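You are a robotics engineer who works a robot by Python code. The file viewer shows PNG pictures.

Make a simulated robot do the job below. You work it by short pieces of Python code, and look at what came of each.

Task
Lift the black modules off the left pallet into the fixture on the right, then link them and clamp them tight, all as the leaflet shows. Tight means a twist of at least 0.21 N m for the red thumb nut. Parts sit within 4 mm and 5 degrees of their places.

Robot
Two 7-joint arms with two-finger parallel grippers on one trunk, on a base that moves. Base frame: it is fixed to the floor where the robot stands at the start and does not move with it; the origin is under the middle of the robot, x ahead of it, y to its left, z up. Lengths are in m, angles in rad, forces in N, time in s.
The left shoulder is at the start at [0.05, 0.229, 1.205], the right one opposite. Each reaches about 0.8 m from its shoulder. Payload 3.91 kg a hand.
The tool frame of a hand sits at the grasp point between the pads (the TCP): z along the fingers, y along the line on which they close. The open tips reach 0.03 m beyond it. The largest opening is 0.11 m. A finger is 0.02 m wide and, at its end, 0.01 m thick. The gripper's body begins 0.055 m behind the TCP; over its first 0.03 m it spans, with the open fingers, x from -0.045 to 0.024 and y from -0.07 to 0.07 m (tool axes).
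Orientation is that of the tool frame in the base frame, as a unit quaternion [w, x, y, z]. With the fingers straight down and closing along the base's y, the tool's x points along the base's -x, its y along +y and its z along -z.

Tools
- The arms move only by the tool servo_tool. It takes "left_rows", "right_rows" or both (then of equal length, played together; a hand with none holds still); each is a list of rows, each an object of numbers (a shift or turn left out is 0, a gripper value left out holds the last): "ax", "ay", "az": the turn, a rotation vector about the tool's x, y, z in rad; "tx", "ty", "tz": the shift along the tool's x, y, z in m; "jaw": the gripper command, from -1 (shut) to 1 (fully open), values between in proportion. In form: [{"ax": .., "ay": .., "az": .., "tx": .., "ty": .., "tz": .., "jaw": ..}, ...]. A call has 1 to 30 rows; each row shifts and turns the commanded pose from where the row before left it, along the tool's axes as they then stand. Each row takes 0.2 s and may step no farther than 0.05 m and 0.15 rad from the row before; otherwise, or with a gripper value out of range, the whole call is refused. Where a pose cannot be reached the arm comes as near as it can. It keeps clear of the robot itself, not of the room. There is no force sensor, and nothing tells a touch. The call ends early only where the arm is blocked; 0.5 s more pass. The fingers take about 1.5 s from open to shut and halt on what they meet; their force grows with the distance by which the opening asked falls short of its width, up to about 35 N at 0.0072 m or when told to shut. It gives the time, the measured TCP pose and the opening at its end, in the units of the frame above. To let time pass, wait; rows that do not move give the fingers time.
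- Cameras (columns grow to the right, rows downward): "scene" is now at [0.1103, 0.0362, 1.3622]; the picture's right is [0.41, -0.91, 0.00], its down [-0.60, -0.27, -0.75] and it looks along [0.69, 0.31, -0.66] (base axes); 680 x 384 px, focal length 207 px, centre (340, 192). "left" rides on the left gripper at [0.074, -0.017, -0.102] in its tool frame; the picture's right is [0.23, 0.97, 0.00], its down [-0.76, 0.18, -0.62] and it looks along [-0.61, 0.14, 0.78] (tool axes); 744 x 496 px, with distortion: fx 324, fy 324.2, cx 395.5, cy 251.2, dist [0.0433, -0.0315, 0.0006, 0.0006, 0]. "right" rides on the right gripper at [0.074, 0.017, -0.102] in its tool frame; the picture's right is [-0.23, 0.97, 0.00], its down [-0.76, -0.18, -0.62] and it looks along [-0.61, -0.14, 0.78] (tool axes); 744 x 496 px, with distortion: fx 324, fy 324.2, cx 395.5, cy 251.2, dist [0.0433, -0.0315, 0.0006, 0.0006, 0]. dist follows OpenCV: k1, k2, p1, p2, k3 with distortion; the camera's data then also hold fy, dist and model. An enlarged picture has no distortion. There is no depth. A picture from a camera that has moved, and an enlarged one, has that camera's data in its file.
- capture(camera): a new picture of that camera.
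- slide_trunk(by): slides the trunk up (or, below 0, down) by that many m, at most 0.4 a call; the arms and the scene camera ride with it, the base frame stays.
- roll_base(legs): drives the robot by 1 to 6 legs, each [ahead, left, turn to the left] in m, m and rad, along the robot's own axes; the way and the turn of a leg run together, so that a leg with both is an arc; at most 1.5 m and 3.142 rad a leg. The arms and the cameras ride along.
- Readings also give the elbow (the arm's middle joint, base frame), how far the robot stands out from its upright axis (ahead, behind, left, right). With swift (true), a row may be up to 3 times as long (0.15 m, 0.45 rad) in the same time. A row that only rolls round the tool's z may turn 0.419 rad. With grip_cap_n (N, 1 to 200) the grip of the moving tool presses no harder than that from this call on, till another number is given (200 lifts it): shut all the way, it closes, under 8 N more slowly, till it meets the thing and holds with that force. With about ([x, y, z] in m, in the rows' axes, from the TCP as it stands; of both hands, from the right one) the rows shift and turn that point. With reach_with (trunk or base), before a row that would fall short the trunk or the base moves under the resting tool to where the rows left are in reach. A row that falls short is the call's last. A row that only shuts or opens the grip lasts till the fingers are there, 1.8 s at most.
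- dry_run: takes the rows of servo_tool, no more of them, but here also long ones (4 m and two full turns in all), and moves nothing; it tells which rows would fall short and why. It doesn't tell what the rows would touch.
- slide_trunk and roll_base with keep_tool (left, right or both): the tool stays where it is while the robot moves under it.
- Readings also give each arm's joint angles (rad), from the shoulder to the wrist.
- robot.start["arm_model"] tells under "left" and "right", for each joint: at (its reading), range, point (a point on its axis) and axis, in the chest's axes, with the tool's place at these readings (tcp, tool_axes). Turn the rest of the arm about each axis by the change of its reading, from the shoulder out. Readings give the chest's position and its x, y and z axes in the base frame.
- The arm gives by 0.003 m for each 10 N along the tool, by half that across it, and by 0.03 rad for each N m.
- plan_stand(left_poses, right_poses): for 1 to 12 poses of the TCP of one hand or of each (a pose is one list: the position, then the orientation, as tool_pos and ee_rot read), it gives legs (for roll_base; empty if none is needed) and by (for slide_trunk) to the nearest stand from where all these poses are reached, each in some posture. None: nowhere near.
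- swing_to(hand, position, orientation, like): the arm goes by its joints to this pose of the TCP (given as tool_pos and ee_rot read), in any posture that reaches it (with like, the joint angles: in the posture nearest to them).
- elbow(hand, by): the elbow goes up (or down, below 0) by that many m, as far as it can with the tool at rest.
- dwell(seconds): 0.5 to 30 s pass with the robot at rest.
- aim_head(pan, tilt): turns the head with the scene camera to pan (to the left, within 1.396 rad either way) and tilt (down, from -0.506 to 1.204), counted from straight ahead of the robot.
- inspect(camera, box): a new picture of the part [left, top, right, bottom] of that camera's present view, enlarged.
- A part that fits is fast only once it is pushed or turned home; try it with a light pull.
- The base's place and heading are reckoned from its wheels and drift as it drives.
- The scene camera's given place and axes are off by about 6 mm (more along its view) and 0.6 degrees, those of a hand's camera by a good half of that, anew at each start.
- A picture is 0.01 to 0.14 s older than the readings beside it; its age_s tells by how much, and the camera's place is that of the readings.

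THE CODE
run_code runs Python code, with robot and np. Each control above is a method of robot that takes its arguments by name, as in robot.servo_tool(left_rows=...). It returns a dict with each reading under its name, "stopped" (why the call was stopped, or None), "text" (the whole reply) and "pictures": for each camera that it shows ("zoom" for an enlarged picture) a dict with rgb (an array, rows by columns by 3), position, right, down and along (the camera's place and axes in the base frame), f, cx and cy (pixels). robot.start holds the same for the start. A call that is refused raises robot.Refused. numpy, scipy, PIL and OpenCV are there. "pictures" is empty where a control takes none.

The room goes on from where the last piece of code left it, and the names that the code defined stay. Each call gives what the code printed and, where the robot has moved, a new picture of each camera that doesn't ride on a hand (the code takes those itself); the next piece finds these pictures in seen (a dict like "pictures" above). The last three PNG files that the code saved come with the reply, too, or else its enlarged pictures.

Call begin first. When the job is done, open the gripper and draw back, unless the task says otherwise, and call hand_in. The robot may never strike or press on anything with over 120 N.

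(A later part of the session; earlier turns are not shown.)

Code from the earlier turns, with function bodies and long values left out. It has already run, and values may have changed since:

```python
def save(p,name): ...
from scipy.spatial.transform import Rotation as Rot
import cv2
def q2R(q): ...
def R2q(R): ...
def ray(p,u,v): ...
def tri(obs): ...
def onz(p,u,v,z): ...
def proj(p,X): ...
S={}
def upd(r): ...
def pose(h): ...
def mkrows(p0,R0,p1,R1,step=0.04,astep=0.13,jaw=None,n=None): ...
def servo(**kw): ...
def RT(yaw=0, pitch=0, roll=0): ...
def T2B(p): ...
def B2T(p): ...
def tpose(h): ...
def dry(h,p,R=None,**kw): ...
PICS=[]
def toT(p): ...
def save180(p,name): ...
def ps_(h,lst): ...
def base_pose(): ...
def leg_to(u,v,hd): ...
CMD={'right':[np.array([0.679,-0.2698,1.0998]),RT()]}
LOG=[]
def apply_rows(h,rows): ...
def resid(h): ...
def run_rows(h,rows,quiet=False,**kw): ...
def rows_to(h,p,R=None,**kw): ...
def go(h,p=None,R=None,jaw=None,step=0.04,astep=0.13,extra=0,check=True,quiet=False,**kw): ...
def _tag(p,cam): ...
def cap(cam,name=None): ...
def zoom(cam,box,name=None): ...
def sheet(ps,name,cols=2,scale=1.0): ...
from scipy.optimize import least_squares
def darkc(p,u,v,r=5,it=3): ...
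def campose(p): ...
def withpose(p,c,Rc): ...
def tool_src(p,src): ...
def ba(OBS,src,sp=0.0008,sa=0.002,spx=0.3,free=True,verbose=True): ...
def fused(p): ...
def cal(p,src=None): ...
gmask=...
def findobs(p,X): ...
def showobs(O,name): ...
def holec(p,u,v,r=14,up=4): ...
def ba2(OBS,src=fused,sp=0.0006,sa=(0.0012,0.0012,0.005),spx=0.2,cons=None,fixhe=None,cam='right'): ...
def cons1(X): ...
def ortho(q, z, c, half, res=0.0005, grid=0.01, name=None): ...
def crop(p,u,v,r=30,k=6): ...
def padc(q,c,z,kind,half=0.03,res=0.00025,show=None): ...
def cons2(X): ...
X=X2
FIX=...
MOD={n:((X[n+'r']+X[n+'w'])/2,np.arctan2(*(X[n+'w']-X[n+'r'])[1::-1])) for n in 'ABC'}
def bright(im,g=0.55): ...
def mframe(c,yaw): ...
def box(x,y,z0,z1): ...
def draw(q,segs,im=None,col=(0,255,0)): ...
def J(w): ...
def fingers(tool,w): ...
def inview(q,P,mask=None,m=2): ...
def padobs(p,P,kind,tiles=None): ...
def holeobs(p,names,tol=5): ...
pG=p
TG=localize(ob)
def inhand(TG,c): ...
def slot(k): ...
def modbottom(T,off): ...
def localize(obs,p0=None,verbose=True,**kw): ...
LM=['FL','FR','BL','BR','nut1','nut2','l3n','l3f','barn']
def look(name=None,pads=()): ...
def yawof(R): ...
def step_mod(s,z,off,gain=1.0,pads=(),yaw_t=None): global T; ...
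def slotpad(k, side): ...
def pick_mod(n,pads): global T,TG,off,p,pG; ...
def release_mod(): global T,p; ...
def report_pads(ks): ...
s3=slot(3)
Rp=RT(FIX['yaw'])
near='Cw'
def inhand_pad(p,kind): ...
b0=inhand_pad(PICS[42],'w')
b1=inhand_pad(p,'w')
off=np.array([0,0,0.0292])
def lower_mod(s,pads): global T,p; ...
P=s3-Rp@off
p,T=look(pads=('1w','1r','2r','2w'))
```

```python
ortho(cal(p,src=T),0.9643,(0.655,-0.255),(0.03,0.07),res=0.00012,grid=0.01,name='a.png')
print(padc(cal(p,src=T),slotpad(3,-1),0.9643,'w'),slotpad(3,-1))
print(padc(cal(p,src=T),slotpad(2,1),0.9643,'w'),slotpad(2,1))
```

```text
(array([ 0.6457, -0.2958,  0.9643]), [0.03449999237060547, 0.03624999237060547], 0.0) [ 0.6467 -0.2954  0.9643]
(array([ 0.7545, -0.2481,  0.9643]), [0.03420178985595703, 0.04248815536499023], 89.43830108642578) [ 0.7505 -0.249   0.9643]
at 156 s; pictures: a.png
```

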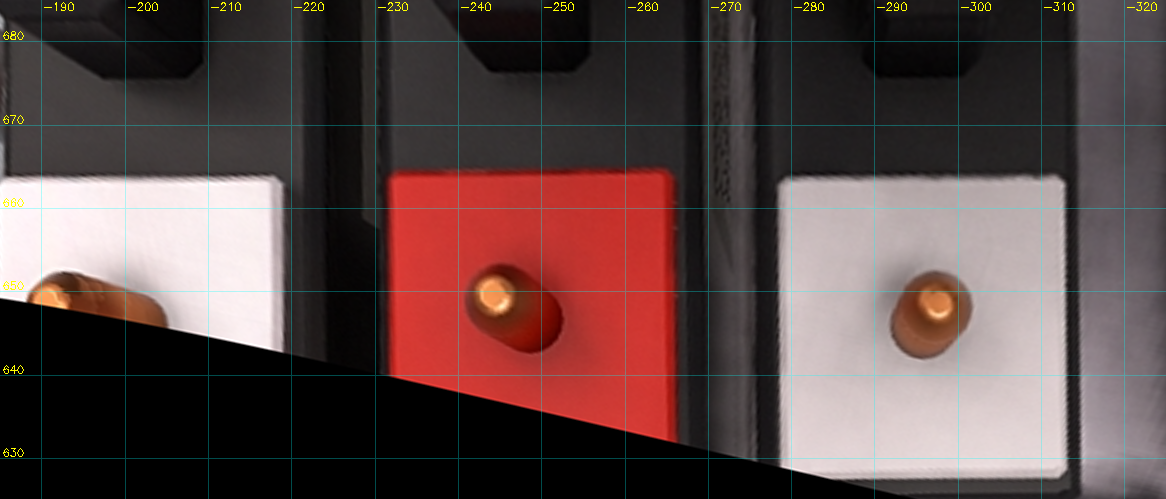

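```python
release_mod(); report_pads([1,2,3])
c,yw=MOD['D']
go('right',[c[0],c[1],1.11],RT(yw),jaw=J(0.036))
go('right',[c[0],c[1],1.062],None,step=0.02)
LM0=list(LM); LM=[]
p,T=look('b.png',pads=('Dw','Dr'))
```

```text
right cmd [ 0.7001 -0.2943  0.9926] res mm [-0.8 -0.2  0.3] mrad [ 3.5 -2.8 -3.5] w 0.0339 t 157.6
right cmd [ 0.7001 -0.2943  1.11  ] res mm [-2.3 -0.8  0.8] mrad [ 3.5 -2.8 -3.5] w 0.0339 t 159.4
pic 91 right a.png
  loc [ 0.7002 -0.2923  1.115 ] vs cmd mm [0.1 1.9 5. ] mrad [ 4.1 -2.3 -6.4] n 2 [1.1 0.1]
1 -1 w [11.5  6.4  0. ] [16.8 35. ] 90.0
1 1 r [3.9 6.1 0. ] [35. 37.] 90.0
2 -1 r [6.1 4.6 0. ] [28.5 35. ] 0.0
2 1 w [8.2 8.3 0. ] [36.1 51.4] 77.3
3 -1 w [0.9 3.  0. ] [35.2 37. ] 90.0
3 1 r [3.5 3.  0. ] [34.8 36.8] 90.0
right cmd [0.6541 0.2182 1.11  ] res mm [ 1.1 -0.8 -1.8] mrad [-2.3 -1.6 -2.4] w 0.0358 t 162.6
right cmd [0.6541 0.2182 1.062 ] res mm [ 0.7 -1.3 -0.3] mrad [-4.3 -1.3 -2.4] w 0.0358 t 163.7
pic 92 right b.png
  loc [0.6548 0.2163 1.0624] vs cmd mm [ 0.7 -1.9  0.4] mrad [-2.5 -0.7 -3.5] n 1 [0.4]
at 164 s; pictures: scene, a.png, b.png
```

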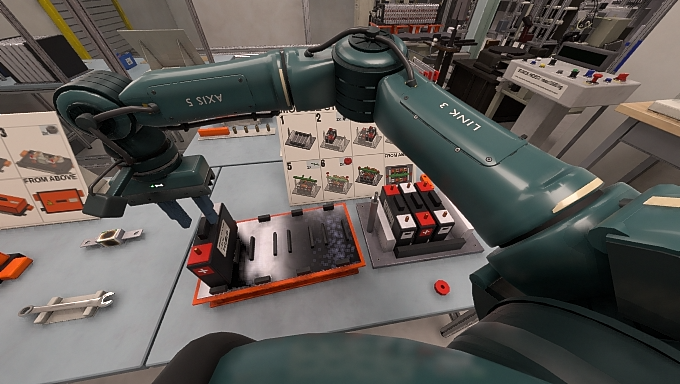

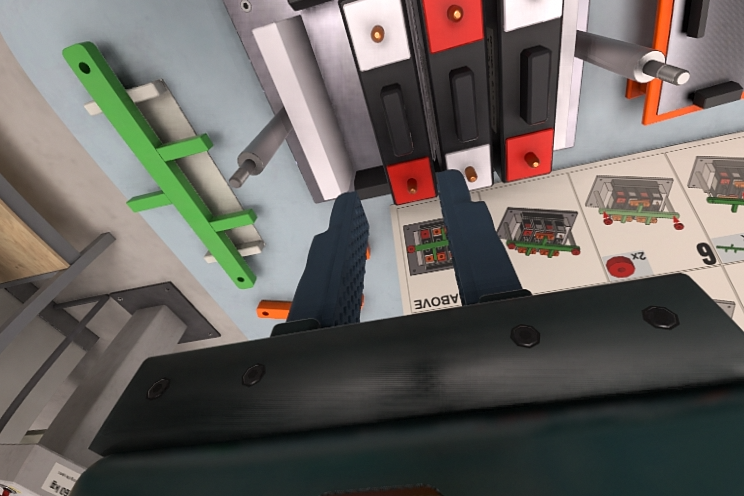

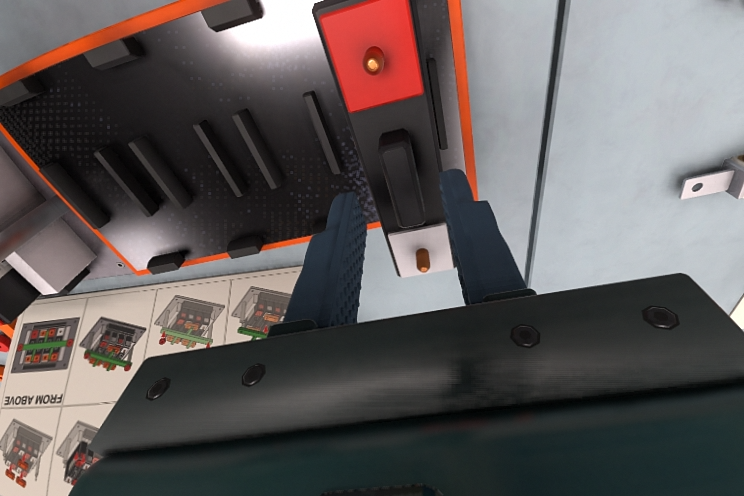

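```python
import itertools
def localize(obs,p0=None,verbose=True,sp=0.0008,sa=(0.0015,0.0015,0.005)):
    p0=p0 or obs[0][0]; tp0,tR0=fused(p0); sig=np.array([sp]*3+list(sa))
    tool=lambda d:(tp0+d[:3],tR0@Rot.from_rotvec(d[3:]).as_matrix())
    def res(d,O):
        T=tool(d*sig); return np.array([(proj(cal(o[0],src=T),o[1])[0]-np.array(o[2:4]))/o[4] for o in O]).reshape(-1,2)
    n=len(obs); best=(n*9.0,(),np.zeros(6))
    if n:
        r0=res(np.zeros(6),obs); Jm=np.stack([(res(np.eye(6)[k]*0.1,obs)-r0)/0.1 for k in range(6)],-1)
        for m in range(n,max(0,n-5),-1):
            for sub in itertools.combinations(range(n),m):
                A=Jm[list(sub)].reshape(-1,6);b=r0[list(sub)].ravel()
                d=-np.linalg.solve(A.T@A+np.eye(6),A.T@b); c=((A@d+b)**2).sum()+d@d+(n-m)*9.0
                if c<best[0]: best=(c,sub,d)
    T=tool(best[2]*sig)
    if verbose: print('  loc',T[0],'vs cmd mm',np.round((T[0]-p0['cmd'][0])*1e3,1),'mrad',np.round(Rot.from_matrix(T[1]@p0['cmd'][1].T).as_rotvec()*1e3,1),'used',len(best[1]),'of',n)
    return T
pS,TS=p,T
LM=LM0; p=PICS[91]; T=localize(holeobs(p,LM)+sum([padobs(p,X[n],n[1]) for n in('1r',)],[]),p); report_pads([1,2,3])
p,T=pS,TS; LM=[]
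pick_mod('D',('Dw','Dr'))
LM=LM0
b1=inhand_pad(p,'r'); print(b1[::3]*[1e3,1e3,1e3,1e3,1e3,1]); print(inhand_pad(PICS[63],'r')[::3]*[1e3,1e3,1e3,1e3,1e3,1])
```

```text
loc [ 0.6993 -0.2953  1.1101] vs cmd mm [-0.8 -1.1  0.1] mrad [ 2.2 -1.3 -2.8] used 2 of 4
1 -1 w [9.8 1.3 0. ] [16.2 34.2] 90.0
1 1 r [-0.   1.4  0. ] [34.3 36.1] 89.5
2 -1 r [4.4 0.5 0. ] [28.  34.2] 90.0
2 1 w [6.5 6.8 0. ] [35.5 58.4] 71.6
3 -1 w [-0.5 -0.1  0. ] [34.5 36.2] 90.0
3 1 r [0.  0.3 0. ] [34.2 35.8] 90.0
right cmd [0.6533 0.2201 1.04  ] res mm [-0.3  0.3  1.4] mrad [-4.3 -1.3 -2.4] w 0.0358 t 164.6
  loc [0.6528 0.219  1.0404] vs cmd mm [-0.6 -1.2  0.4] mrad [-2.2  0.1 -3.7] used 1 of 1
  before grip [-1.3  0.7 31. ]
right cmd [0.6533 0.2201 1.04  ] res mm [-0.2 -0.3  1.5] mrad [-4.3 -1.3 -2.4] w 0.0138 t 165.8
  loc [0.6533 0.2197 1.0408] vs cmd mm [-0.1 -0.5  0.8] mrad [-2.2 -0.  -1.5] used 0 of 0
  pad (array([0.6022, 0.2158, 1.0094]), [0.034027889251708986, 0.03583412551879883], 85.2363510131836) [0.6022 0.2141 1.0094]
  off [-0.0007  0.      0.0314]
right cmd [0.6533 0.2201 1.07  ] res mm [ 1.9  1.7 -0.9] mrad [-3.9  0.7 -2.4] w 0.0138 t 167.1
  slip mm [-0.0745  0.0075  0.    ]
right cmd [0.6533 0.2201 1.18  ] res mm [ 3.4 -0.4 -0.5] mrad [-3.9  0.7 -0.5] w 0.0138 t 168.7
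[[ 27.     -52.0097   0.7173  32.8964  34.5419  89.6569]
 [ 28.5    -51.8032   0.5701  33.2699  35.007   89.8031]
 [ 30.     -51.5142   0.4001  33.6266  35.4102  89.7771]
 [ 31.5    -51.3046   0.2315  34.0216  35.8099  89.8077]
 [ 33.     -51.0577   0.0451  34.4478  36.2141  89.6292]
 [ 34.5    -50.8115  -0.0999  34.8089  36.6245  89.814 ]]
[[ 27.     -51.362    0.805   32.9738  34.7114  89.7846]
 [ 28.5    -51.1539   0.6169  33.372   35.0945  89.8103]
 [ 30.     -50.9      0.5     33.7     35.5      0.    ]
 [ 31.5    -50.6495   0.3047  34.1683  35.9001  89.7854]
 [ 33.     -50.4024   0.112   34.5654  36.3895  89.8031]
 [ 34.5    -50.15    -0.      34.9     36.8     90.    ]]
at 169 s; pictures: scene
```

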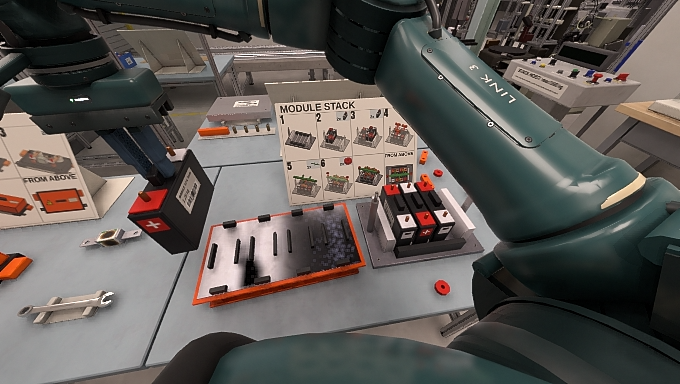

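```python
X['3w']=slotpad(3,-1)+[-0.0003,-0.0001,0];X['3r']=slotpad(3,1)+[-0.0002,0.0003,0]
s4=slot(4); Rp=RT(FIX['yaw']); P=s4-Rp@off; P[2]=1.18
go('right',P,Rp,step=0.025)
go('right',[P[0],P[1],1.13],step=0.015)
pads=('2r','2w','3w','3r')
p,T=look(pads=pads); print('  bottom-slot mm',np.round((modbottom(T,off)-s4)*1e3,1))
lower_mod(s4,pads)
save(p,'a.png'); z=zoom('scene',[355,165,495,275],'b.png')
```

```text
Traceback (most recent call last):
  File "code56", line 4, in <module>
    go('right',P,Rp,step=0.025)
    ~~^^^^^^^^^^^^^^^^^^^^^^^^^
  File "code19", line 30, in go
    if 'every row is in reach' not in t: raise Exception(t)
                                         ^^^^^^^^^^^^^^^^^^
Exception: right hand would fall short: row 23 (row 23: joint 1, 6 at its end (1 is at the shoulder); short by 0.025 m and 0.0 rad; another posture of the arm reaches the last pose; with reach_with the robot looks for a place from which the rows are in reach)
at 169 s; pictures: scene
```

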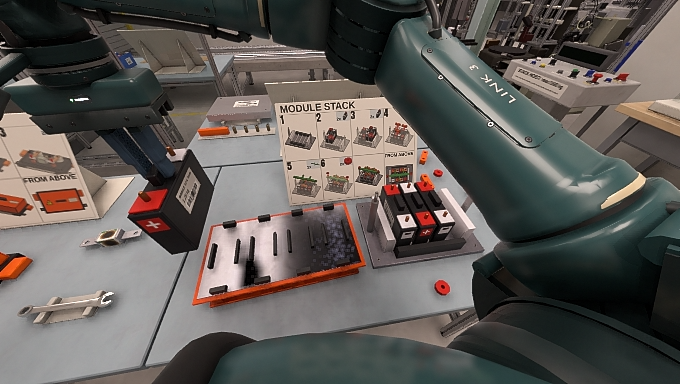

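```python
go('right',[P[0],-0.235,1.175],Rp,step=0.025)
go('right',[P[0],-0.27,1.135],step=0.015)
go('right',[P[0],P[1],1.13],step=0.015)
pads=('2r','2w','3w','3r')
p,T=look(pads=pads); print('  bottom-slot mm',np.round((modbottom(T,off)-s4)*1e3,1))
lower_mod(s4,pads)
save(p,'a.png'); z=zoom('scene',[355,165,495,275],'b.png')
```

```text
right cmd [ 0.6982 -0.235   1.175 ] res mm [ 0.1 -1.1 -1.5] mrad [ 0.9  3.9 -0.2] w 0.0138 t 173.6
right cmd [ 0.6982 -0.27    1.135 ] res mm [-2.  -0.8 -0.8] mrad [ 0.4  2.  -0.2] w 0.0138 t 174.9
right cmd [ 0.6982 -0.3412  1.13  ] res mm [-0.9  2.1 -0.3] mrad [0.9 3.9 2.1] w 0.0138 t 176.3
  loc [ 0.6971 -0.3401  1.1289] vs cmd mm [-1.   1.2 -1.1] mrad [ 1.3  3.  -0.1] used 3 of 3
  bottom-slot mm [ -1.4   1.3 129.4]
right cmd [ 0.6992 -0.3421  1.1048] res mm [-1.2  0.7 -3.2] mrad [-0.7  6.3 -2.3] w 0.0138 t 177.9
  loc [ 0.6977 -0.3417  1.1024] vs cmd mm [-1.5  0.5 -2.4] mrad [ 0.2  4.2 -0.8] used 2 of 3
  bottom-slot mm [ -1.1  -0.4 102.9] rot [ 0.2  4.2 -0.8]
right cmd [ 0.6999 -0.3418  1.0798] res mm [-0.5 -1.1 -1.6] mrad [ 0.4  2.  -0.3] w 0.0138 t 179.0
  loc [ 0.6996 -0.3425  1.0781] vs cmd mm [-0.4 -0.6 -1.8] mrad [ 0.9  1.8 -1.2] used 2 of 4
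  bottom-slot mm [ 1.2 -1.2 78.6] rot [ 0.9  1.8 -1.2]
right cmd [ 0.6991 -0.341   1.0498] res mm [-0.2 -0.8 -2.5] mrad [0.9 3.9 0.1] w 0.0138 t 180.1
  loc [ 0.6977 -0.3429  1.0484] vs cmd mm [-1.4 -1.8 -1.5] mrad [-0.4  2.9 -2. ] used 2 of 4
  bottom-slot mm [-0.9 -1.7 48.9] rot [-0.4  2.9 -1.9]
right cmd [ 0.6996 -0.3402  1.0358] res mm [-1.  -0.2 -1. ] mrad [-1.1  4.3  0.1] w 0.0138 t 180.9
  loc [ 0.6985 -0.3411  1.0343] vs cmd mm [-1.  -0.9 -1.6] mrad [ 0.4  2.6 -0.9] used 2 of 4
  bottom-slot mm [ 0.   0.1 34.8] rot [ 0.4  2.6 -0.8]
right cmd [ 0.6996 -0.3402  1.0238] res mm [-1.4 -0.5 -2.5] mrad [-1.1  4.3 -2.3] w 0.0138 t 181.7
  loc [ 0.6983 -0.3416  1.0222] vs cmd mm [-1.3 -1.4 -1.6] mrad [-1.3  3.  -2.9] used 2 of 3
  bottom-slot mm [-0.3 -0.6 22.8] rot [-1.3  3.  -2.8]
right cmd [ 0.6997 -0.3401  1.0118] res mm [-2.4 -1.  -1.9] mrad [ 0.9  3.9 -2.3] w 0.0138 t 182.5
  loc [ 0.6975 -0.341   1.01  ] vs cmd mm [-2.1 -1.  -1.9] mrad [ 0.9  1.9 -0.6] used 2 of 3
  bottom-slot mm [-0.9  0.3 10.5] rot [ 0.9  1.9 -0.5]
right cmd [ 0.6998 -0.3401  1.0018] res mm [-3.   0.5 -2. ] mrad [0.4 2.  0.1] w 0.0138 t 183.2
  loc [ 0.6975 -0.3415  1.0005] vs cmd mm [-2.3 -1.4 -1.3] mrad [-0.9  2.5 -0.4] used 3 of 3
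  bottom-slot mm [-1.  -0.4  1. ] rot [-0.9  2.5 -0.3]
right cmd [ 0.6998 -0.3401  0.9968] res mm [-1.2  0.4  0.3] mrad [ 0.9  3.9 -0.3] w 0.0138 t 183.7
  loc [ 0.6987 -0.341   0.9967] vs cmd mm [-1.2 -0.9 -0.1] mrad [ 0.3  1.4 -1.1] used 1 of 1
  bottom-slot mm [ 0.3  0.2 -2.7] rot [ 0.3  1.4 -1.1]
right cmd [ 0.6998 -0.3401  0.9938] res mm [-1.2  0.5  3.4] mrad [-1.1  4.3 -0.3] w 0.0138 t 184.0
  loc [ 0.6983 -0.3411  0.9966] vs cmd mm [-1.5 -1.   2.8] mrad [-1.4  1.8 -2.2] used 2 of 2
  bottom-slot mm [-0.1 -0.1 -2.9] rot [-1.4  1.8 -2.2]
pic 106 scene zoom b.png
at 184 s; pictures: scene, a.png, b.png
```

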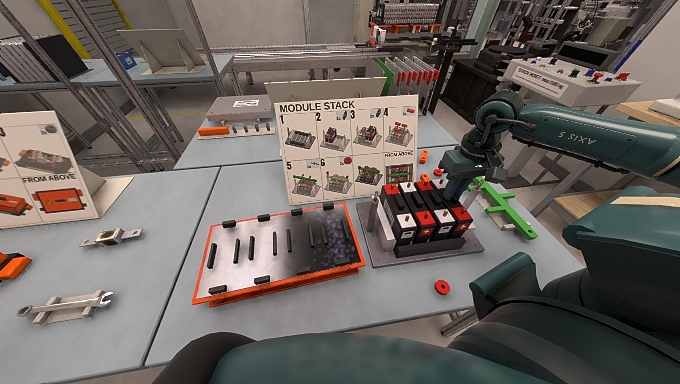

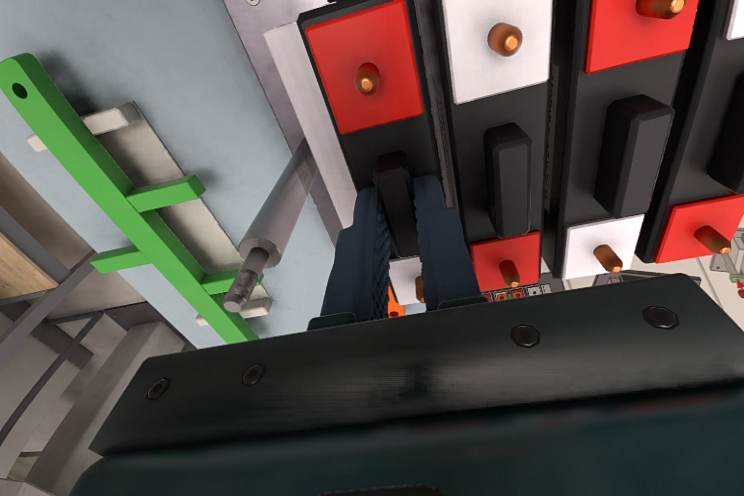

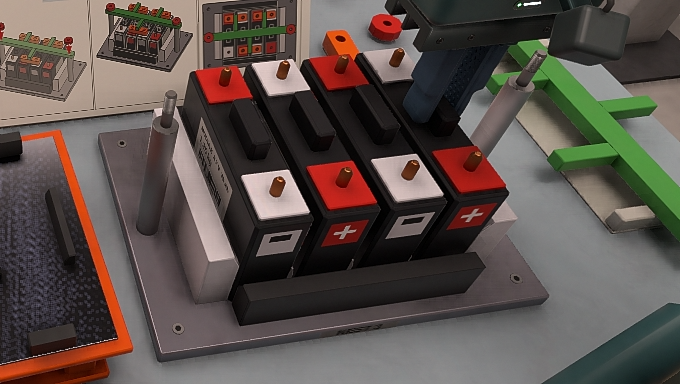

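```python
release_mod()
go('right',[0.665,-0.29,1.11],RT(0,-0.12),jaw=1,extra=3)
p,T=look('a.png',pads=('1w','2r','3w','3r','1r')); report_pads([1,2,3,4]); VS=[p]
go('right',[0.80,-0.46,1.06],RT(-0.3,0.0))
p,T=look('b.png'); VS.append(p)
```

```text
right cmd [ 0.6998 -0.3401  0.9948] res mm [-3.1  0.7 -2. ] mrad [ 0.9  3.9 -0.3] w 0.0339 t 185.9
right cmd [ 0.6998 -0.3401  1.11  ] res mm [-3.1  0.6 -2.5] mrad [ 0.4  2.  -0.3] w 0.0339 t 187.5
pic 107 right a.png
  loc [ 0.6986 -0.3393  1.1077] vs cmd mm [-1.2  0.8 -2.3] mrad [ 0.8  1.1 -1.3] used 4 of 4
right cmd [ 0.665 -0.29   1.11 ] res mm [-1.8  0.6 -2.7] mrad [-5.7  2.3 -3.2] w 0.1097 t 188.9
pic 108 right a.png
  loc [ 0.6644 -0.2886  1.1078] vs cmd mm [-0.6  1.4 -2.2] mrad [-4.6  2.5 -4.4] used 11 of 12
1 -1 w [-0.2  1.   0. ] [34.2 36.2] -0.0
1 1 r [0.1 1.3 0. ] [33.7 35.5] 0.0
2 -1 r [0.3 0.5 0. ] [34. 36.] 89.4
2 1 w [6.5 0.  0. ] [46.8 59.8] 90.0
3 -1 w [-0.5 -0.1  0. ] [34.1 36.2] 89.3
3 1 r [0.3 0.  0. ] [33.8 35.5] 89.2
4 -1 r [ 0. -0.  0.] [33.8 35.8] 90.0
4 1 w [1.3 0.3 0. ] [34.5 37.7] 89.5
right cmd [ 0.8  -0.46  1.06] res mm [-1.5  2.1 -1. ] mrad [-2.3  5.2 -3.9] w 0.1097 t 190.6
pic 109 right b.png
  loc [ 0.7987 -0.4588  1.0582] vs cmd mm [-1.3  1.2 -1.8] mrad [-1.3  3.7 -4.3] used 4 of 5
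at 191 s; pictures: scene, a.png, b.png
```

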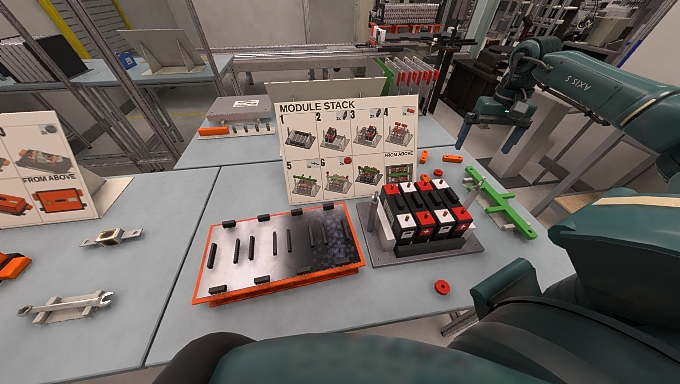

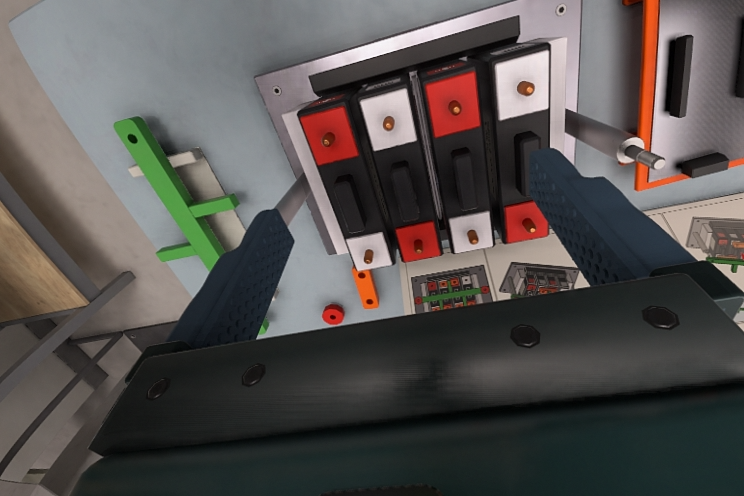

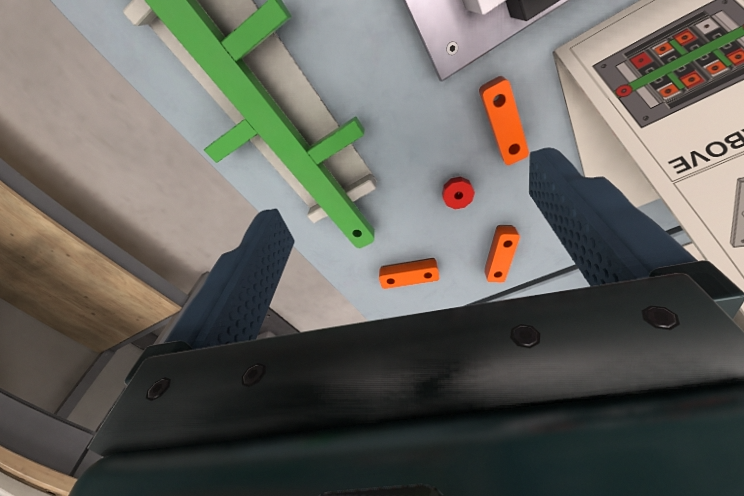

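```python
q=cal(p,src=T)
for n,(u,v),zz in[('l1n',(508,243),.8692),('l1f',(498,274),.8692),('l2a',(427,276),.8692),('l2b',(393,282),.8692),('barf',(357,233),.8839)]:
    c=holec(p,u,v,r=8); X[n]=onz(q,*c,zz); print(n,X[n])
print(np.linalg.norm(X['l1n']-X['l1f']),np.linalg.norm(X['l2a']-X['l2b']),np.linalg.norm(X['barn']-X['barf']))
print('leaf corner',onz(q,555,52,0.855))
z=zoom('right',[420,60,580,220],'a.png'); zq=cal(z,src=T)
ortho(zq,0.8692,(0.875,-0.41),(0.055,0.065),res=0.00015,grid=0.01,name='b.png')
ortho(q,0.8839,(0.85,-0.50),(0.19,0.17),res=0.0005,grid=0.02,name='c.png');
```

```text
l1n [ 0.987  -0.4283  0.8692]
l1f [ 1.0259 -0.4534  0.8692]
l2a [ 0.9844 -0.5264  0.8692]
l2b [ 0.9698 -0.5702  0.8692]
barf [ 0.8816 -0.5568  0.8839]
0.046334298430156275 0.04621347688343306 0.2638186738503604
leaf corner [ 0.8334 -0.3346  0.855 ]
pic 110 right zoom a.png
at 191 s; pictures: a.png, b.png, c.png
```

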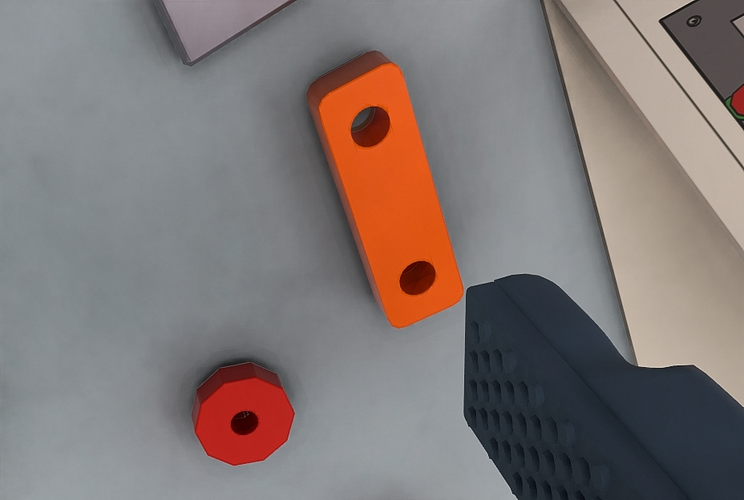

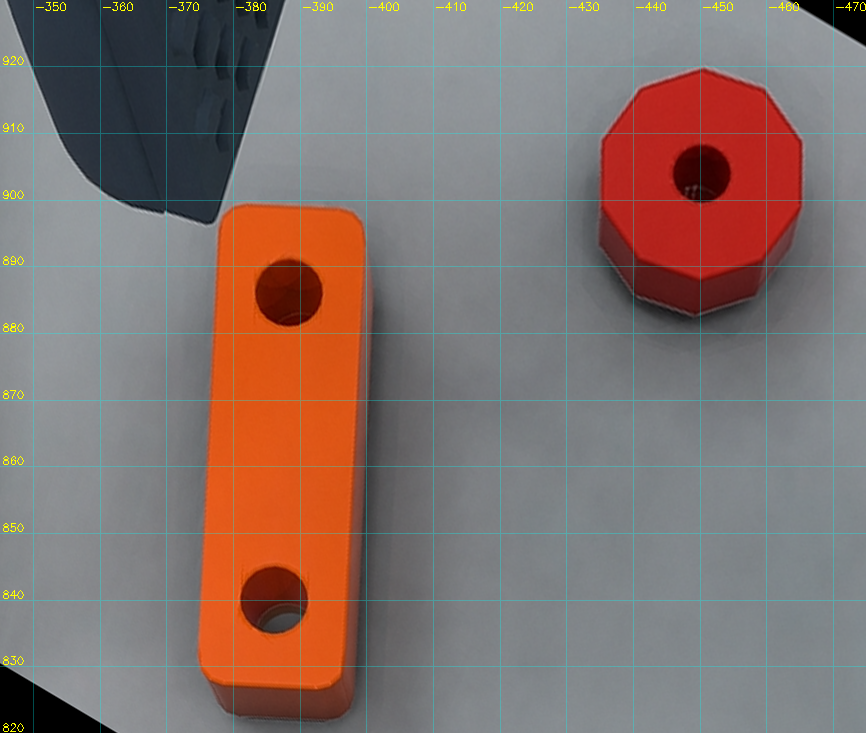

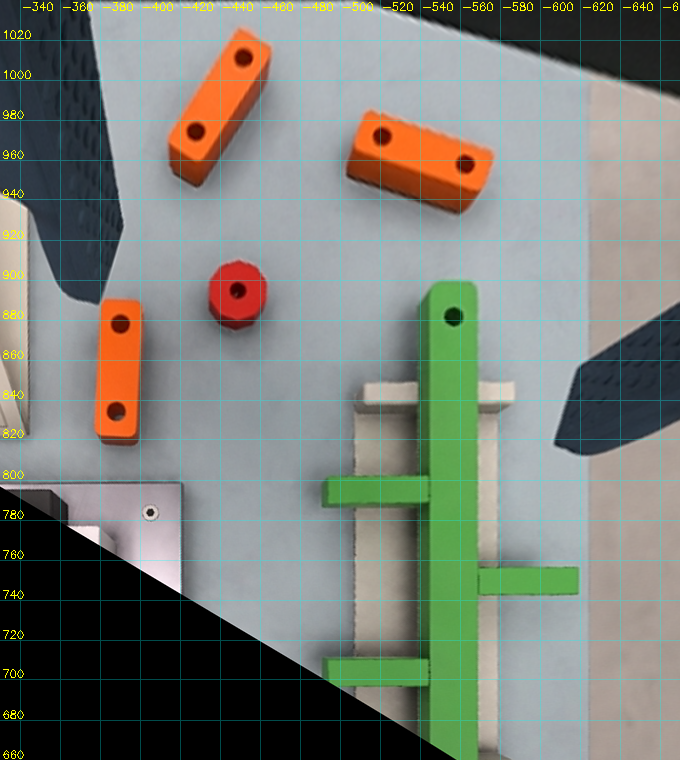

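```python
AM=robot.start['arm_model']['right']
def fk(qj,allp=False):
    R=np.eye(3);t=np.zeros(3);pts=[]
    for a,pt,ax,q_ in zip(AM['at'],AM['point'],AM['axis'],qj):
        pt=np.array(pt);ax=np.array(ax);ax=ax/np.linalg.norm(ax)
        pts.append(R@pt+t)
        Rj=Rot.from_rotvec(ax*(q_-a)).as_matrix(); t=t+R@(pt-Rj@pt); R=R@Rj
    out=(R@np.array(AM['tcp'])+t,R@np.array(AM['tool_axes']).T)
    return out+(pts,) if allp else out
lo,hi=np.array(AM['range']).T
def ik(P,R,stand,q0,w=0.002):
    u,v,hd,zc=stand; Rc=Rot.from_euler('z',hd).as_matrix()
    Pc=Rc.T@(np.array(P)-[u,v,zc]); Rr=Rc.T@R
    def f(q_):
        p_,R_=fk(q_); return np.concatenate([p_-Pc,0.3*Rot.from_matrix(R_.T@Rr).as_rotvec(),w*(q_-q0)])
    s=least_squares(f,np.clip(q0,lo+0.031,hi-0.031),bounds=(lo+0.03,hi-0.03)); return s.x,np.linalg.norm(s.fun[:6])
print(fk(S['right_joint angles'])[0], np.array(S['chest axes'])@(np.array(S['right_tool_pos'])-S['chest position']), S['right_joint angles'])
qn=np.array([1.9,1.0,-1.55,1.5,-1.3,1.8,-2.0])
tests={'l1':([1.0065,-0.441,0.887],RT(-0.573),-1.8),'l1up':([1.0065,-0.441,0.95],RT(-0.573),-1.8),'l2':([0.977,-0.548,0.887],RT(-0.32),-2),'l3':([0.8625,-0.396,0.885],RT(-4.76,0.35),2.3),
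'back12':([0.75,-0.226,1.0],RT(-1.57),-0.7),'back34':([0.75,-0.318,1.03],RT(0),-2),'front':([0.647,-0.272,1.03],RT(0,0.35),-2),'frontup':([0.647,-0.272,1.08],RT(0,0.35),-2),'bar':([0.73,-0.557,0.9],RT(0),-2),'barpl':([0.699,-0.25,1.07],RT(-1.57),-0.7),'studL':([0.698,-0.14,1.06],RT(0),-2),'studR':([0.699,-0.404,1.06],RT(0),-2),'nut1':([0.524,-0.266,0.886],RT(0),-2)}
for st in[(0.28,-0.22,0.6,1.2),(0.28,-0.2,0.6,1.14),(0.30,-0.2,0.45,1.14)]:
    print(st)
    for n,(P_,R_,j7) in tests.items():
        q0=qn.copy();q0[6]=j7
        qq,e=ik(P_,R_,st,q0); print('  ',n,round(e,4),np.round(qq,2))
```

```text
[ 0.3766 -0.5983 -0.1457] [ 0.3759 -0.5981 -0.1463] [1.585, 1.518, -1.443, 1.381, -1.597, 1.716, -2.67]
(0.28, -0.22, 0.6, 1.2)
   l1 0.0 [ 1.37  1.1  -1.74  0.85 -1.41  1.26 -2.24]
   l1up 0.0 [ 1.53  1.16 -1.74  0.94 -1.46  1.39 -2.2 ]
   l2 0.0 [ 1.38  1.32 -1.8   0.91 -1.34  1.22 -2.67]
   l3 0.0 [ 1.5   1.56 -1.94  1.67 -1.3   0.91  2.17]
   back12 0.0 [ 1.66  1.15 -1.71  2.1  -1.57  1.5  -0.02]
   back34 0.0 [ 1.75  1.47 -1.69  2.22 -1.52  1.61 -1.79]
   front 0.0548 [ 1.61  1.11 -1.54  2.48 -1.74  1.76 -1.18]
   frontup 0.0465 [ 1.78  1.11 -1.45  2.48 -1.51  1.84 -1.19]
   bar 0.0 [ 1.58  2.14 -1.96  2.06 -1.76  1.24 -2.58]
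   barpl 0.0 [ 1.83  1.23 -1.63  2.3  -1.38  1.66  0.1 ]
   studL 0.0 [ 1.77  0.83 -1.63  2.06 -1.41  1.58 -1.32]
   studR 0.0 [ 1.85  1.85 -1.59  2.41 -1.43  1.79 -1.96]
   nut1 0.0458 [ 1.04  0.88 -1.78  2.48 -2.2   1.5  -0.88]
(0.28, -0.2, 0.6, 1.14)
   l1 0.0 [ 1.52  1.18 -1.74  0.91 -1.45  1.39 -2.25]
   l1up 0.0 [ 1.66  1.2  -1.72  0.94 -1.51  1.54 -2.23]
   l2 0.0 [ 1.54  1.39 -1.79  0.94 -1.43  1.37 -2.69]
   l3 0.0 [ 1.65  1.67 -1.88  1.72 -1.32  1.13  2.18]
   back12 0.0 [ 1.79  1.21 -1.65  2.12 -1.44  1.64 -0.06]
   back34 0.0 [ 1.87  1.51 -1.58  2.2  -1.39  1.79 -1.84]
   front 0.0531 [ 1.77  1.2  -1.37  2.48 -1.46  1.88 -1.27]
   frontup 0.0321 [ 1.98  1.2  -1.35  2.48 -1.27  1.94 -1.25]
   bar 0.0 [ 1.66  2.23 -1.78  2.07 -1.69  1.48 -2.69]
   barpl 0.0 [ 1.97  1.26 -1.55  2.26 -1.21  1.8   0.07]
   studL 0.0 [ 1.9   0.88 -1.58  2.06 -1.27  1.69 -1.35]
   studR 0.0 [ 1.86  1.84 -1.36  2.34 -1.27  1.98 -1.98]
   nut1 0.0857 [ 1.23  0.92 -1.67  2.48 -1.85  1.56 -0.96]
(0.3, -0.2, 0.45, 1.14)
   l1 0.0 [ 1.51  0.98 -1.72  0.89 -1.47  1.4  -2.22]
   l1up 0.0 [ 1.64  1.   -1.71  0.92 -1.49  1.53 -2.2 ]
   l2 0.0 [ 1.52  1.21 -1.74  0.95 -1.46  1.38 -2.64]
   l3 0.0 [ 1.56  1.46 -1.8   1.72 -1.33  1.1   2.23]
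   back12 0.0 [ 1.77  0.98 -1.64  2.06 -1.42  1.6  -0.04]
   back34 0.0 [ 1.85  1.28 -1.6   2.16 -1.37  1.73 -1.8 ]
   front 0.0382 [ 1.84  0.98 -1.47  2.48 -1.48  1.8  -1.2 ]
   frontup 0.0188 [ 2.03  1.   -1.43  2.48 -1.3   1.82 -1.21]
   bar 0.0 [ 1.66  2.02 -1.8   2.1  -1.68  1.46 -2.6 ]
   barpl 0.0 [ 1.97  1.04 -1.57  2.2  -1.21  1.72  0.07]
   studL 0.0 [ 1.89  0.66 -1.57  1.98 -1.26  1.65 -1.37]
   studR 0.0 [ 1.95  1.61 -1.49  2.33 -1.25  1.91 -1.92]
   nut1 0.0678 [ 1.3   0.7  -1.72  2.48 -1.84  1.58 -0.89]
at 191 s; pictures: none, as the robot has not moved
```

```python
go('right',[0.72,-0.38,1.13],RT(-0.2))
rel0=None
def rel(h):
    Rc=np.array(S['chest axes']).T; return Rc.T@(np.array(S[h+'_tool_pos'])-S['chest position'])
b0=base_pose()
r=upd(robot.roll_base(legs=leg_to(0.265,-0.20,0.55))); print(r['text']); b1=base_pose(); print(b1)
def carry_cmd(b0,b1):
    dR=Rot.from_euler('z',b1[2]-b0[2]).as_matrix()
    for h in CMD:
        CMD[h]=[dR@(CMD[h][0]-[b0[0],b0[1],0])+[b1[0],b1[1],0],dR@CMD[h][1]]
carry_cmd(b0,b1); print(CMD['right'][0],resid('right'))
r=upd(robot.aim_head(pan=-0.75,tilt=0.75))
```

```text
right cmd [ 0.72 -0.38  1.13] res mm [-0.9  2.1  2. ] mrad [-5.7  1.9 -9.4] w 0.1097 t 191.9
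clock: 195.2
left_tool_pos: [0.1879, 0.4004, 1.2012]
left_ee_rot: [0.001, -0.477, 0.879, 0.002]
left_grip_width: 0.1102
left_joint angles: [2.484, 1.396, -1.909, 2.03, -1.169, 1.998, -2.44]
left_elbow: [-0.0653, 0.3072, 1.2588]
right_tool_pos: [0.9196, -0.0743, 1.1316]
right_ee_rot: [-0.001, -0.237, 0.972, -0.002]
right_grip_width: 0.1097
right_joint angles: [1.667, 1.634, -1.285, 1.84, -1.473, 1.946, -2.407]
right_elbow: [0.8029, -0.3254, 1.2109]
trunk travel left (down, up): [-0.425, 0.078]
robot x, y, heading: [0.3236, -0.0756, 0.99]
stands out: [0.374, 0.295, 0.595, 0.593]
chest position: [0.3255, -0.0715, 1.2046]
chest axes: [[0.5491, 0.8358, 0.0], [-0.8358, 0.5491, 0.0003], [0.0003, -0.0002, 1.0]]
head pan, tilt: [-0.449, 0.798]
(np.float64(0.2605766146589906), np.float64(-0.2062332366347867), 0.55)
[ 0.799  -0.4674  1.13  ] (array([0.0014, 0.0085, 0.0016]), array([-0.0035,  0.0027, -0.0037]))
at 196 s; pictures: scene
```

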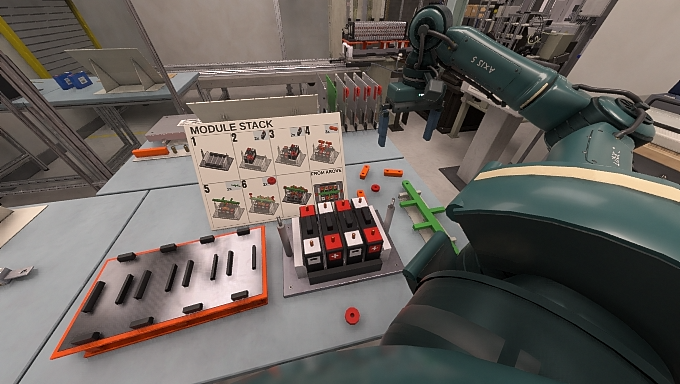

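```python
CMD['right']=[tpose('right')[0],RT(np.arctan2(-tpose('right')[1][0,1],tpose('right')[1][1,1]))]
n0=len(LOG); V6=[]
for P,R in [([0.82,-0.48,1.08],RT(-0.2,-0.1)),([0.93,-0.48,1.04],RT(-0.4,-0.15)),([0.80,-0.44,1.10],RT(-1.2,-0.25)),([0.70,-0.30,1.11],RT(-0.3,-0.2)),([0.70,-0.22,1.12],RT(-1.5,-0.1))]:
    try:
        go('right',P,R); V6.append(cap('right'))
    except Exception as e: print(e)
ims=[]
for p in V6:
    q=cal(p); im=np.ascontiguousarray(p['rgb']).copy()
    for n in ['FL','FR','BL','BR','nut1','nut2','l3n','l3f','barn','barf','l1n','l1f','l2a','l2b']:
        u,v=proj(q,X[n])[0]
        if 0<u<744 and 0<v<496: cv2.drawMarker(im,(int(round(u)),int(round(v))),(0,255,0),0,8,1)
    ims.append(im)
sheet(ims,'a.png')
```

```text
right cmd [ 0.82 -0.48  1.08] res mm [1.  0.5 0. ] mrad [-4.3  6.5 -0.7] w 0.1097 t 197.2
right cmd [ 0.93 -0.48  1.04] res mm [ 0.8 -2.9 -1.7] mrad [-1.4  9.5 -1.5] w 0.1097 t 198.3
right cmd [ 0.8  -0.44  1.1 ] res mm [ 0.4 -1.8 -1.6] mrad [-5.6  3.5  1.2] w 0.1097 t 200.2
right cmd [ 0.7  -0.3   1.11] res mm [ 2.1 -0.6 -1.3] mrad [-4.3  0.3 -0.8] w 0.1097 t 202.1
right cmd [ 0.7  -0.22  1.12] res mm [ 1.2  1.9 -3. ] mrad [-5.  -0.1 -4.3] w 0.1097 t 204.6
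at 205 s; pictures: scene, a.png
```

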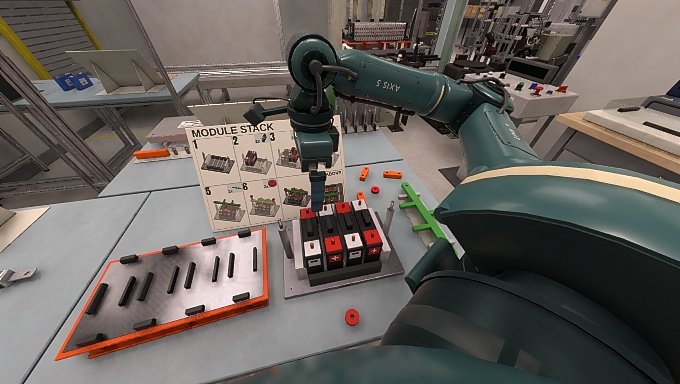

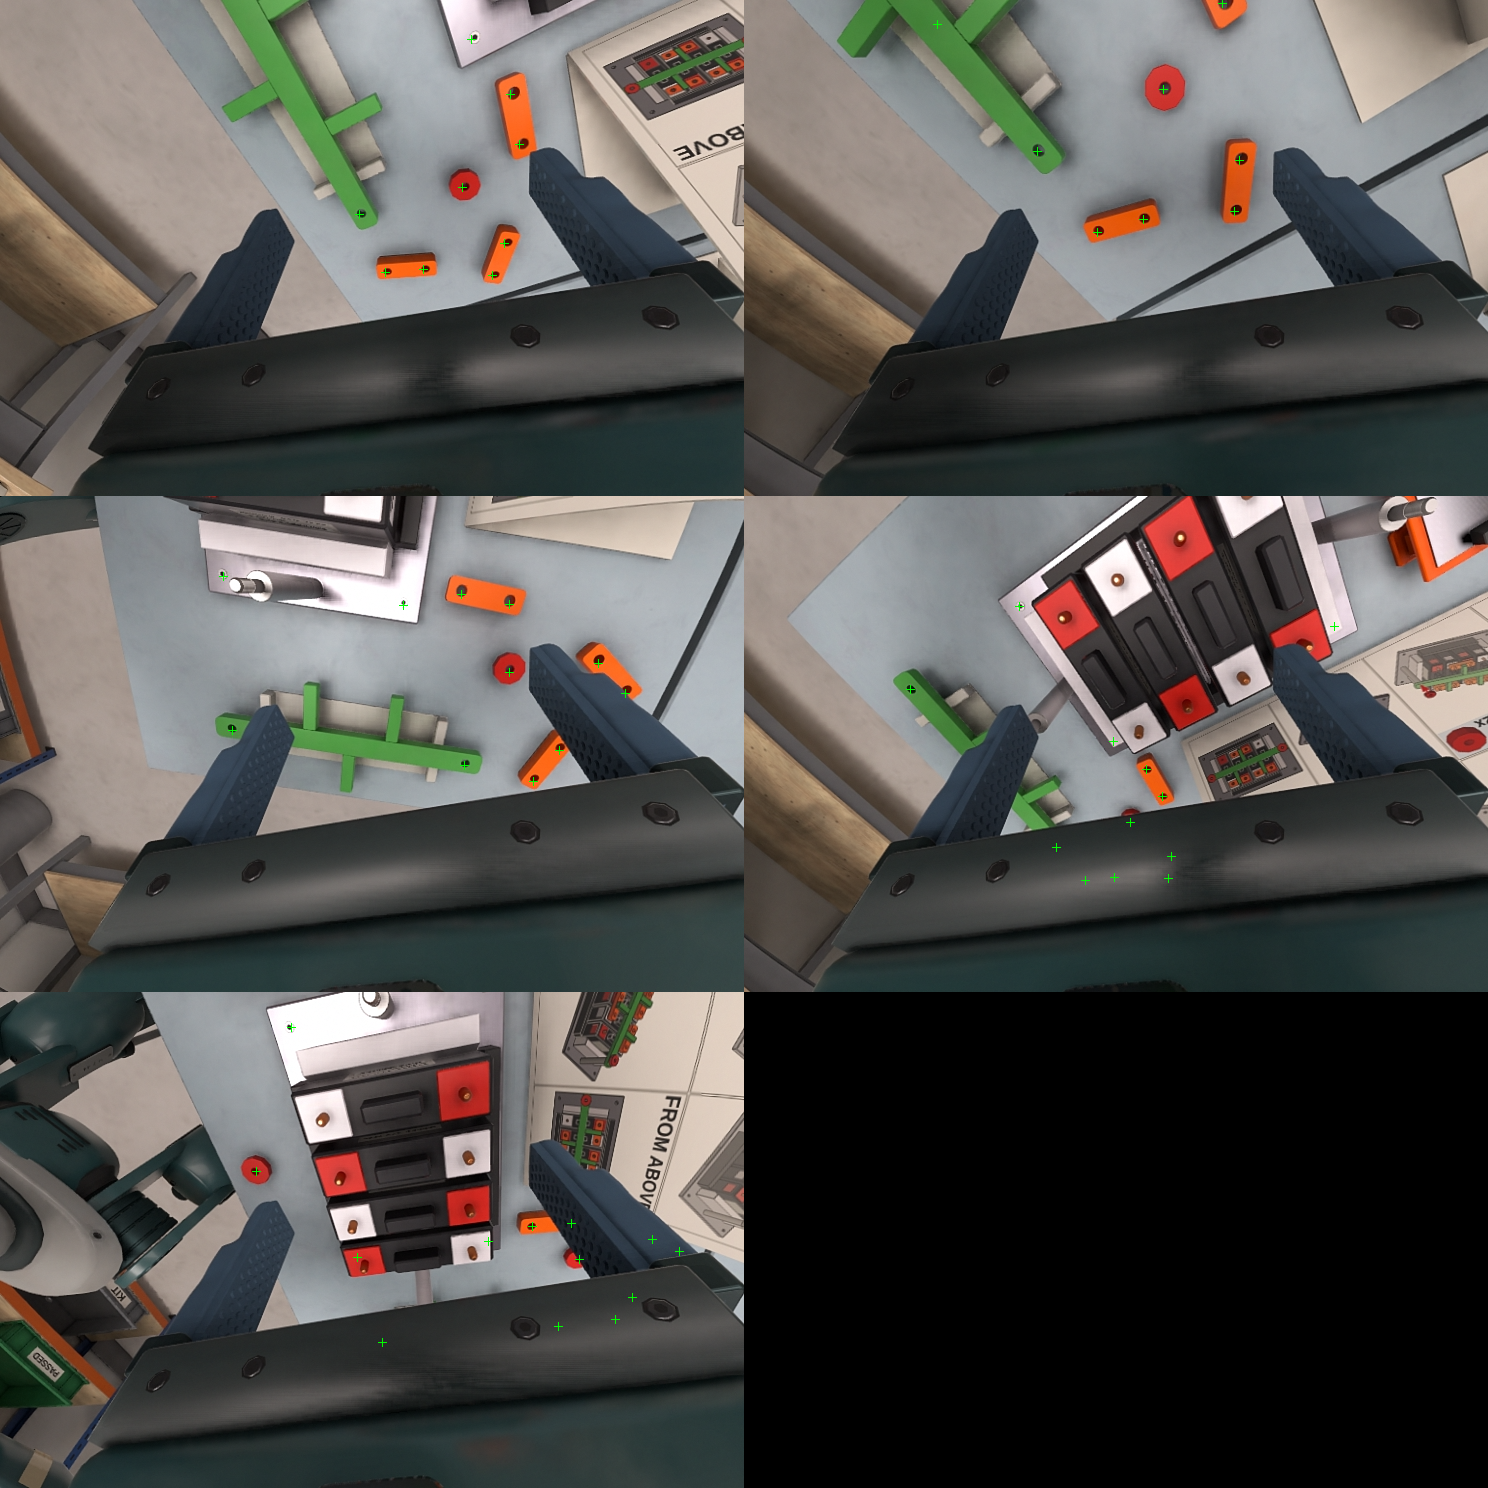

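```python
for k in (1,2,3,4):
    for side in(-1,1):
        kind='w' if (k%2==1)==(side==-1) else 'r'
        X.setdefault(f'{k}{kind}',slotpad(k,side))
PADS=[f'{k}{c}' for k in(1,2,3,4) for c in'rw']
HOLES=['FL','FR','BL','BR','nut1','nut2','l3n','l3f','barn','barf','l1n','l1f','l2a','l2b']
def named_obs(p,tol=5.0):
    q=cal(p);out=[]
    for n in HOLES+PADS:
        u,v=proj(q,X[n])[0]
        if (X[n]-q['position'])@q['along']<0.05 or not inview(q,X[n],gmask): continue
        o=holeobs(p,[n]) if n in HOLES else padobs(p,X[n],n[1])
        if o and np.hypot(o[0][2]-u,o[0][3]-v)<tol: out.append((p['id'],n,o[0][2],o[0][3],0.2 if n in HOLES else 0.35))
    return out
ON=sum([named_obs(p) for p in V6+VS],[]); showobs([o[:4] for o in ON],'a.png')
```

```text
at 205 s; pictures: a.png
```

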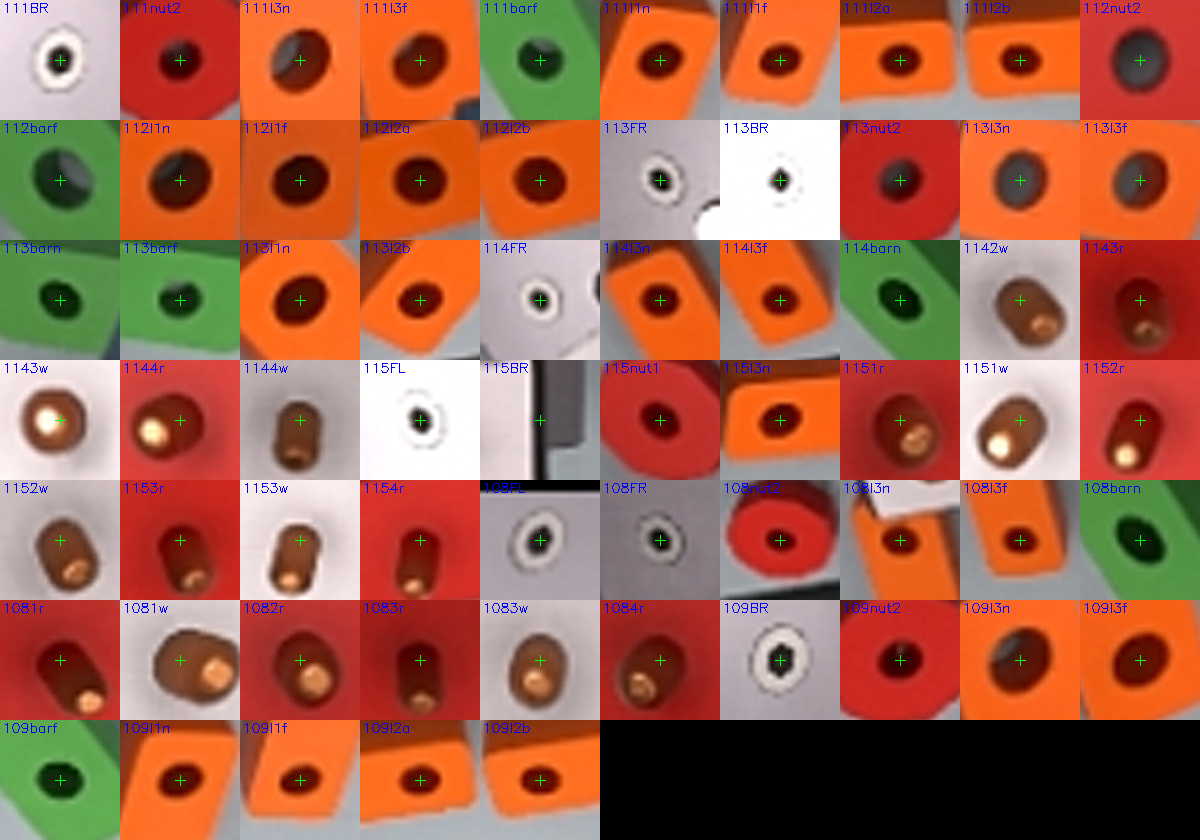

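```python
ON=[o for o in ON if o[:2]!=(115,'BR')]
# mean offset of readings from my tracked command since the drive
dp=np.mean([l[3] for l in LOG[n0:]],0); da=np.mean([l[4] for l in LOG[n0:]],0); print('cmd offset',dp,da)
def fit_shift(O,newids,Xfix):
    ids=sorted({o[0] for o in O}); free=sorted({o[1] for o in O if o[1] not in Xfix})
    def src2(p):
        L=[tool_src(p,s) for s in('tp','cam')]; return (L[0][0]+L[1][0])/2,Rot.from_matrix([l[1] for l in L]).mean().as_matrix()
    base={i:src2(PICS[i]) for i in ids}; c0=np.array([0.8,-0.4,0])
    def f(x):
        Rz=Rot.from_euler('z',x[3]).as_matrix();Cs={};
        for k,i in enumerate(ids):
            tp,tR=base[i]
            if i in newids: tp=Rz@(tp-c0)+c0+x[:3];tR=Rz@tR
            d=x[4+6*k:10+6*k];Cs[i]=cal(PICS[i],src=(tp+d[:3],tR@Rot.from_rotvec(d[3:]).as_matrix()))
        XX=dict(Xfix);Xf=x[4+6*len(ids):].reshape(-1,3);XX.update(zip(free,Xf))
        d=x[4:4+6*len(ids)].reshape(-1,6)
        return np.concatenate([(proj(Cs[o[0]],XX[o[1]])[0]-o[2:4])/o[4] for o in O]+[(d/np.array([7e-4]*3+[.0015,.0015,.005])).ravel(),[x[2]/5e-4]]+[(Xf[k]-X[n])/[.002,.002,.0004] for k,n in enumerate(free)])
    s=least_squares(f,np.concatenate([np.zeros(4+6*len(ids))]+[X[n] for n in free]),x_scale=1e-3)
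    print('cost',s.cost,len(s.fun)-len(s.x),'shift',s.x[:4]*1e3); print(np.round(s.x[4:4+6*len(ids)].reshape(-1,6)*1e3,1))
    return s.x[:4],c0,dict(zip(free,s.x[4+6*len(ids):].reshape(-1,3)))
sh,c0,Xn=fit_shift(ON,[p['id'] for p in V6],{k:X[k] for k in LM0})
for n in Xn: print(n,Xn[n],np.round((Xn[n]-X[n])*1e3,1))
```

```text
cmd offset [ 0.0011 -0.0006 -0.0015] [-0.0041  0.004  -0.0012]
cost 28.29192785744665 125 shift [ 0.1624 -1.0499 -0.4016 -0.6087]
[[ 0.8  0.6  0.2 -1.1 -0.6  0.9]
 [ 0.2 -0.  -0.9 -0.3  1.5 -1. ]
 [ 0.  -1.2 -0.7  1.5 -0.4  0.5]
 [-0.   0.6 -0.3 -0.4 -0.2  0.3]
 [ 0.6 -0.1  0.1 -1.  -1.1  4. ]
 [-0.5 -0.1  0.1  0.1  1.   1.1]
 [-0.2  0.8  0.   0.8 -1.  -2.2]]
1r [ 0.7503 -0.202   0.9644] [-0.1 -0.3  0.1]
1w [ 0.6459 -0.2026  0.9644] [-0.4 -0.4  0.1]
2r [ 0.6467 -0.2493  0.9644] [-0.3 -0.4  0.1]
2w [ 0.751  -0.2483  0.9644] [0.  0.2 0.1]
3r [ 0.7505 -0.295   0.9645] [-0.1 -0.3  0.2]
3w [ 0.646  -0.2958  0.9644] [-0.4 -0.3  0.1]
4r [ 0.6468 -0.3414  0.9643] [-0.1  0.   0. ]
4w [ 0.751  -0.3408  0.9643] [0.2 0.2 0. ]
barf [ 0.8815 -0.5567  0.8839] [-0.1  0.1  0. ]
l1f [ 1.0249 -0.4532  0.8693] [-1.   0.2  0.1]
l1n [ 0.9864 -0.4282  0.8692] [-0.6  0.1  0. ]
l2a [ 0.9836 -0.526   0.8693] [-0.8  0.4  0.1]
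l2b [ 0.9688 -0.5695  0.8694] [-1.   0.7  0.2]
at 205 s; pictures: none, as the robot has not moved
```

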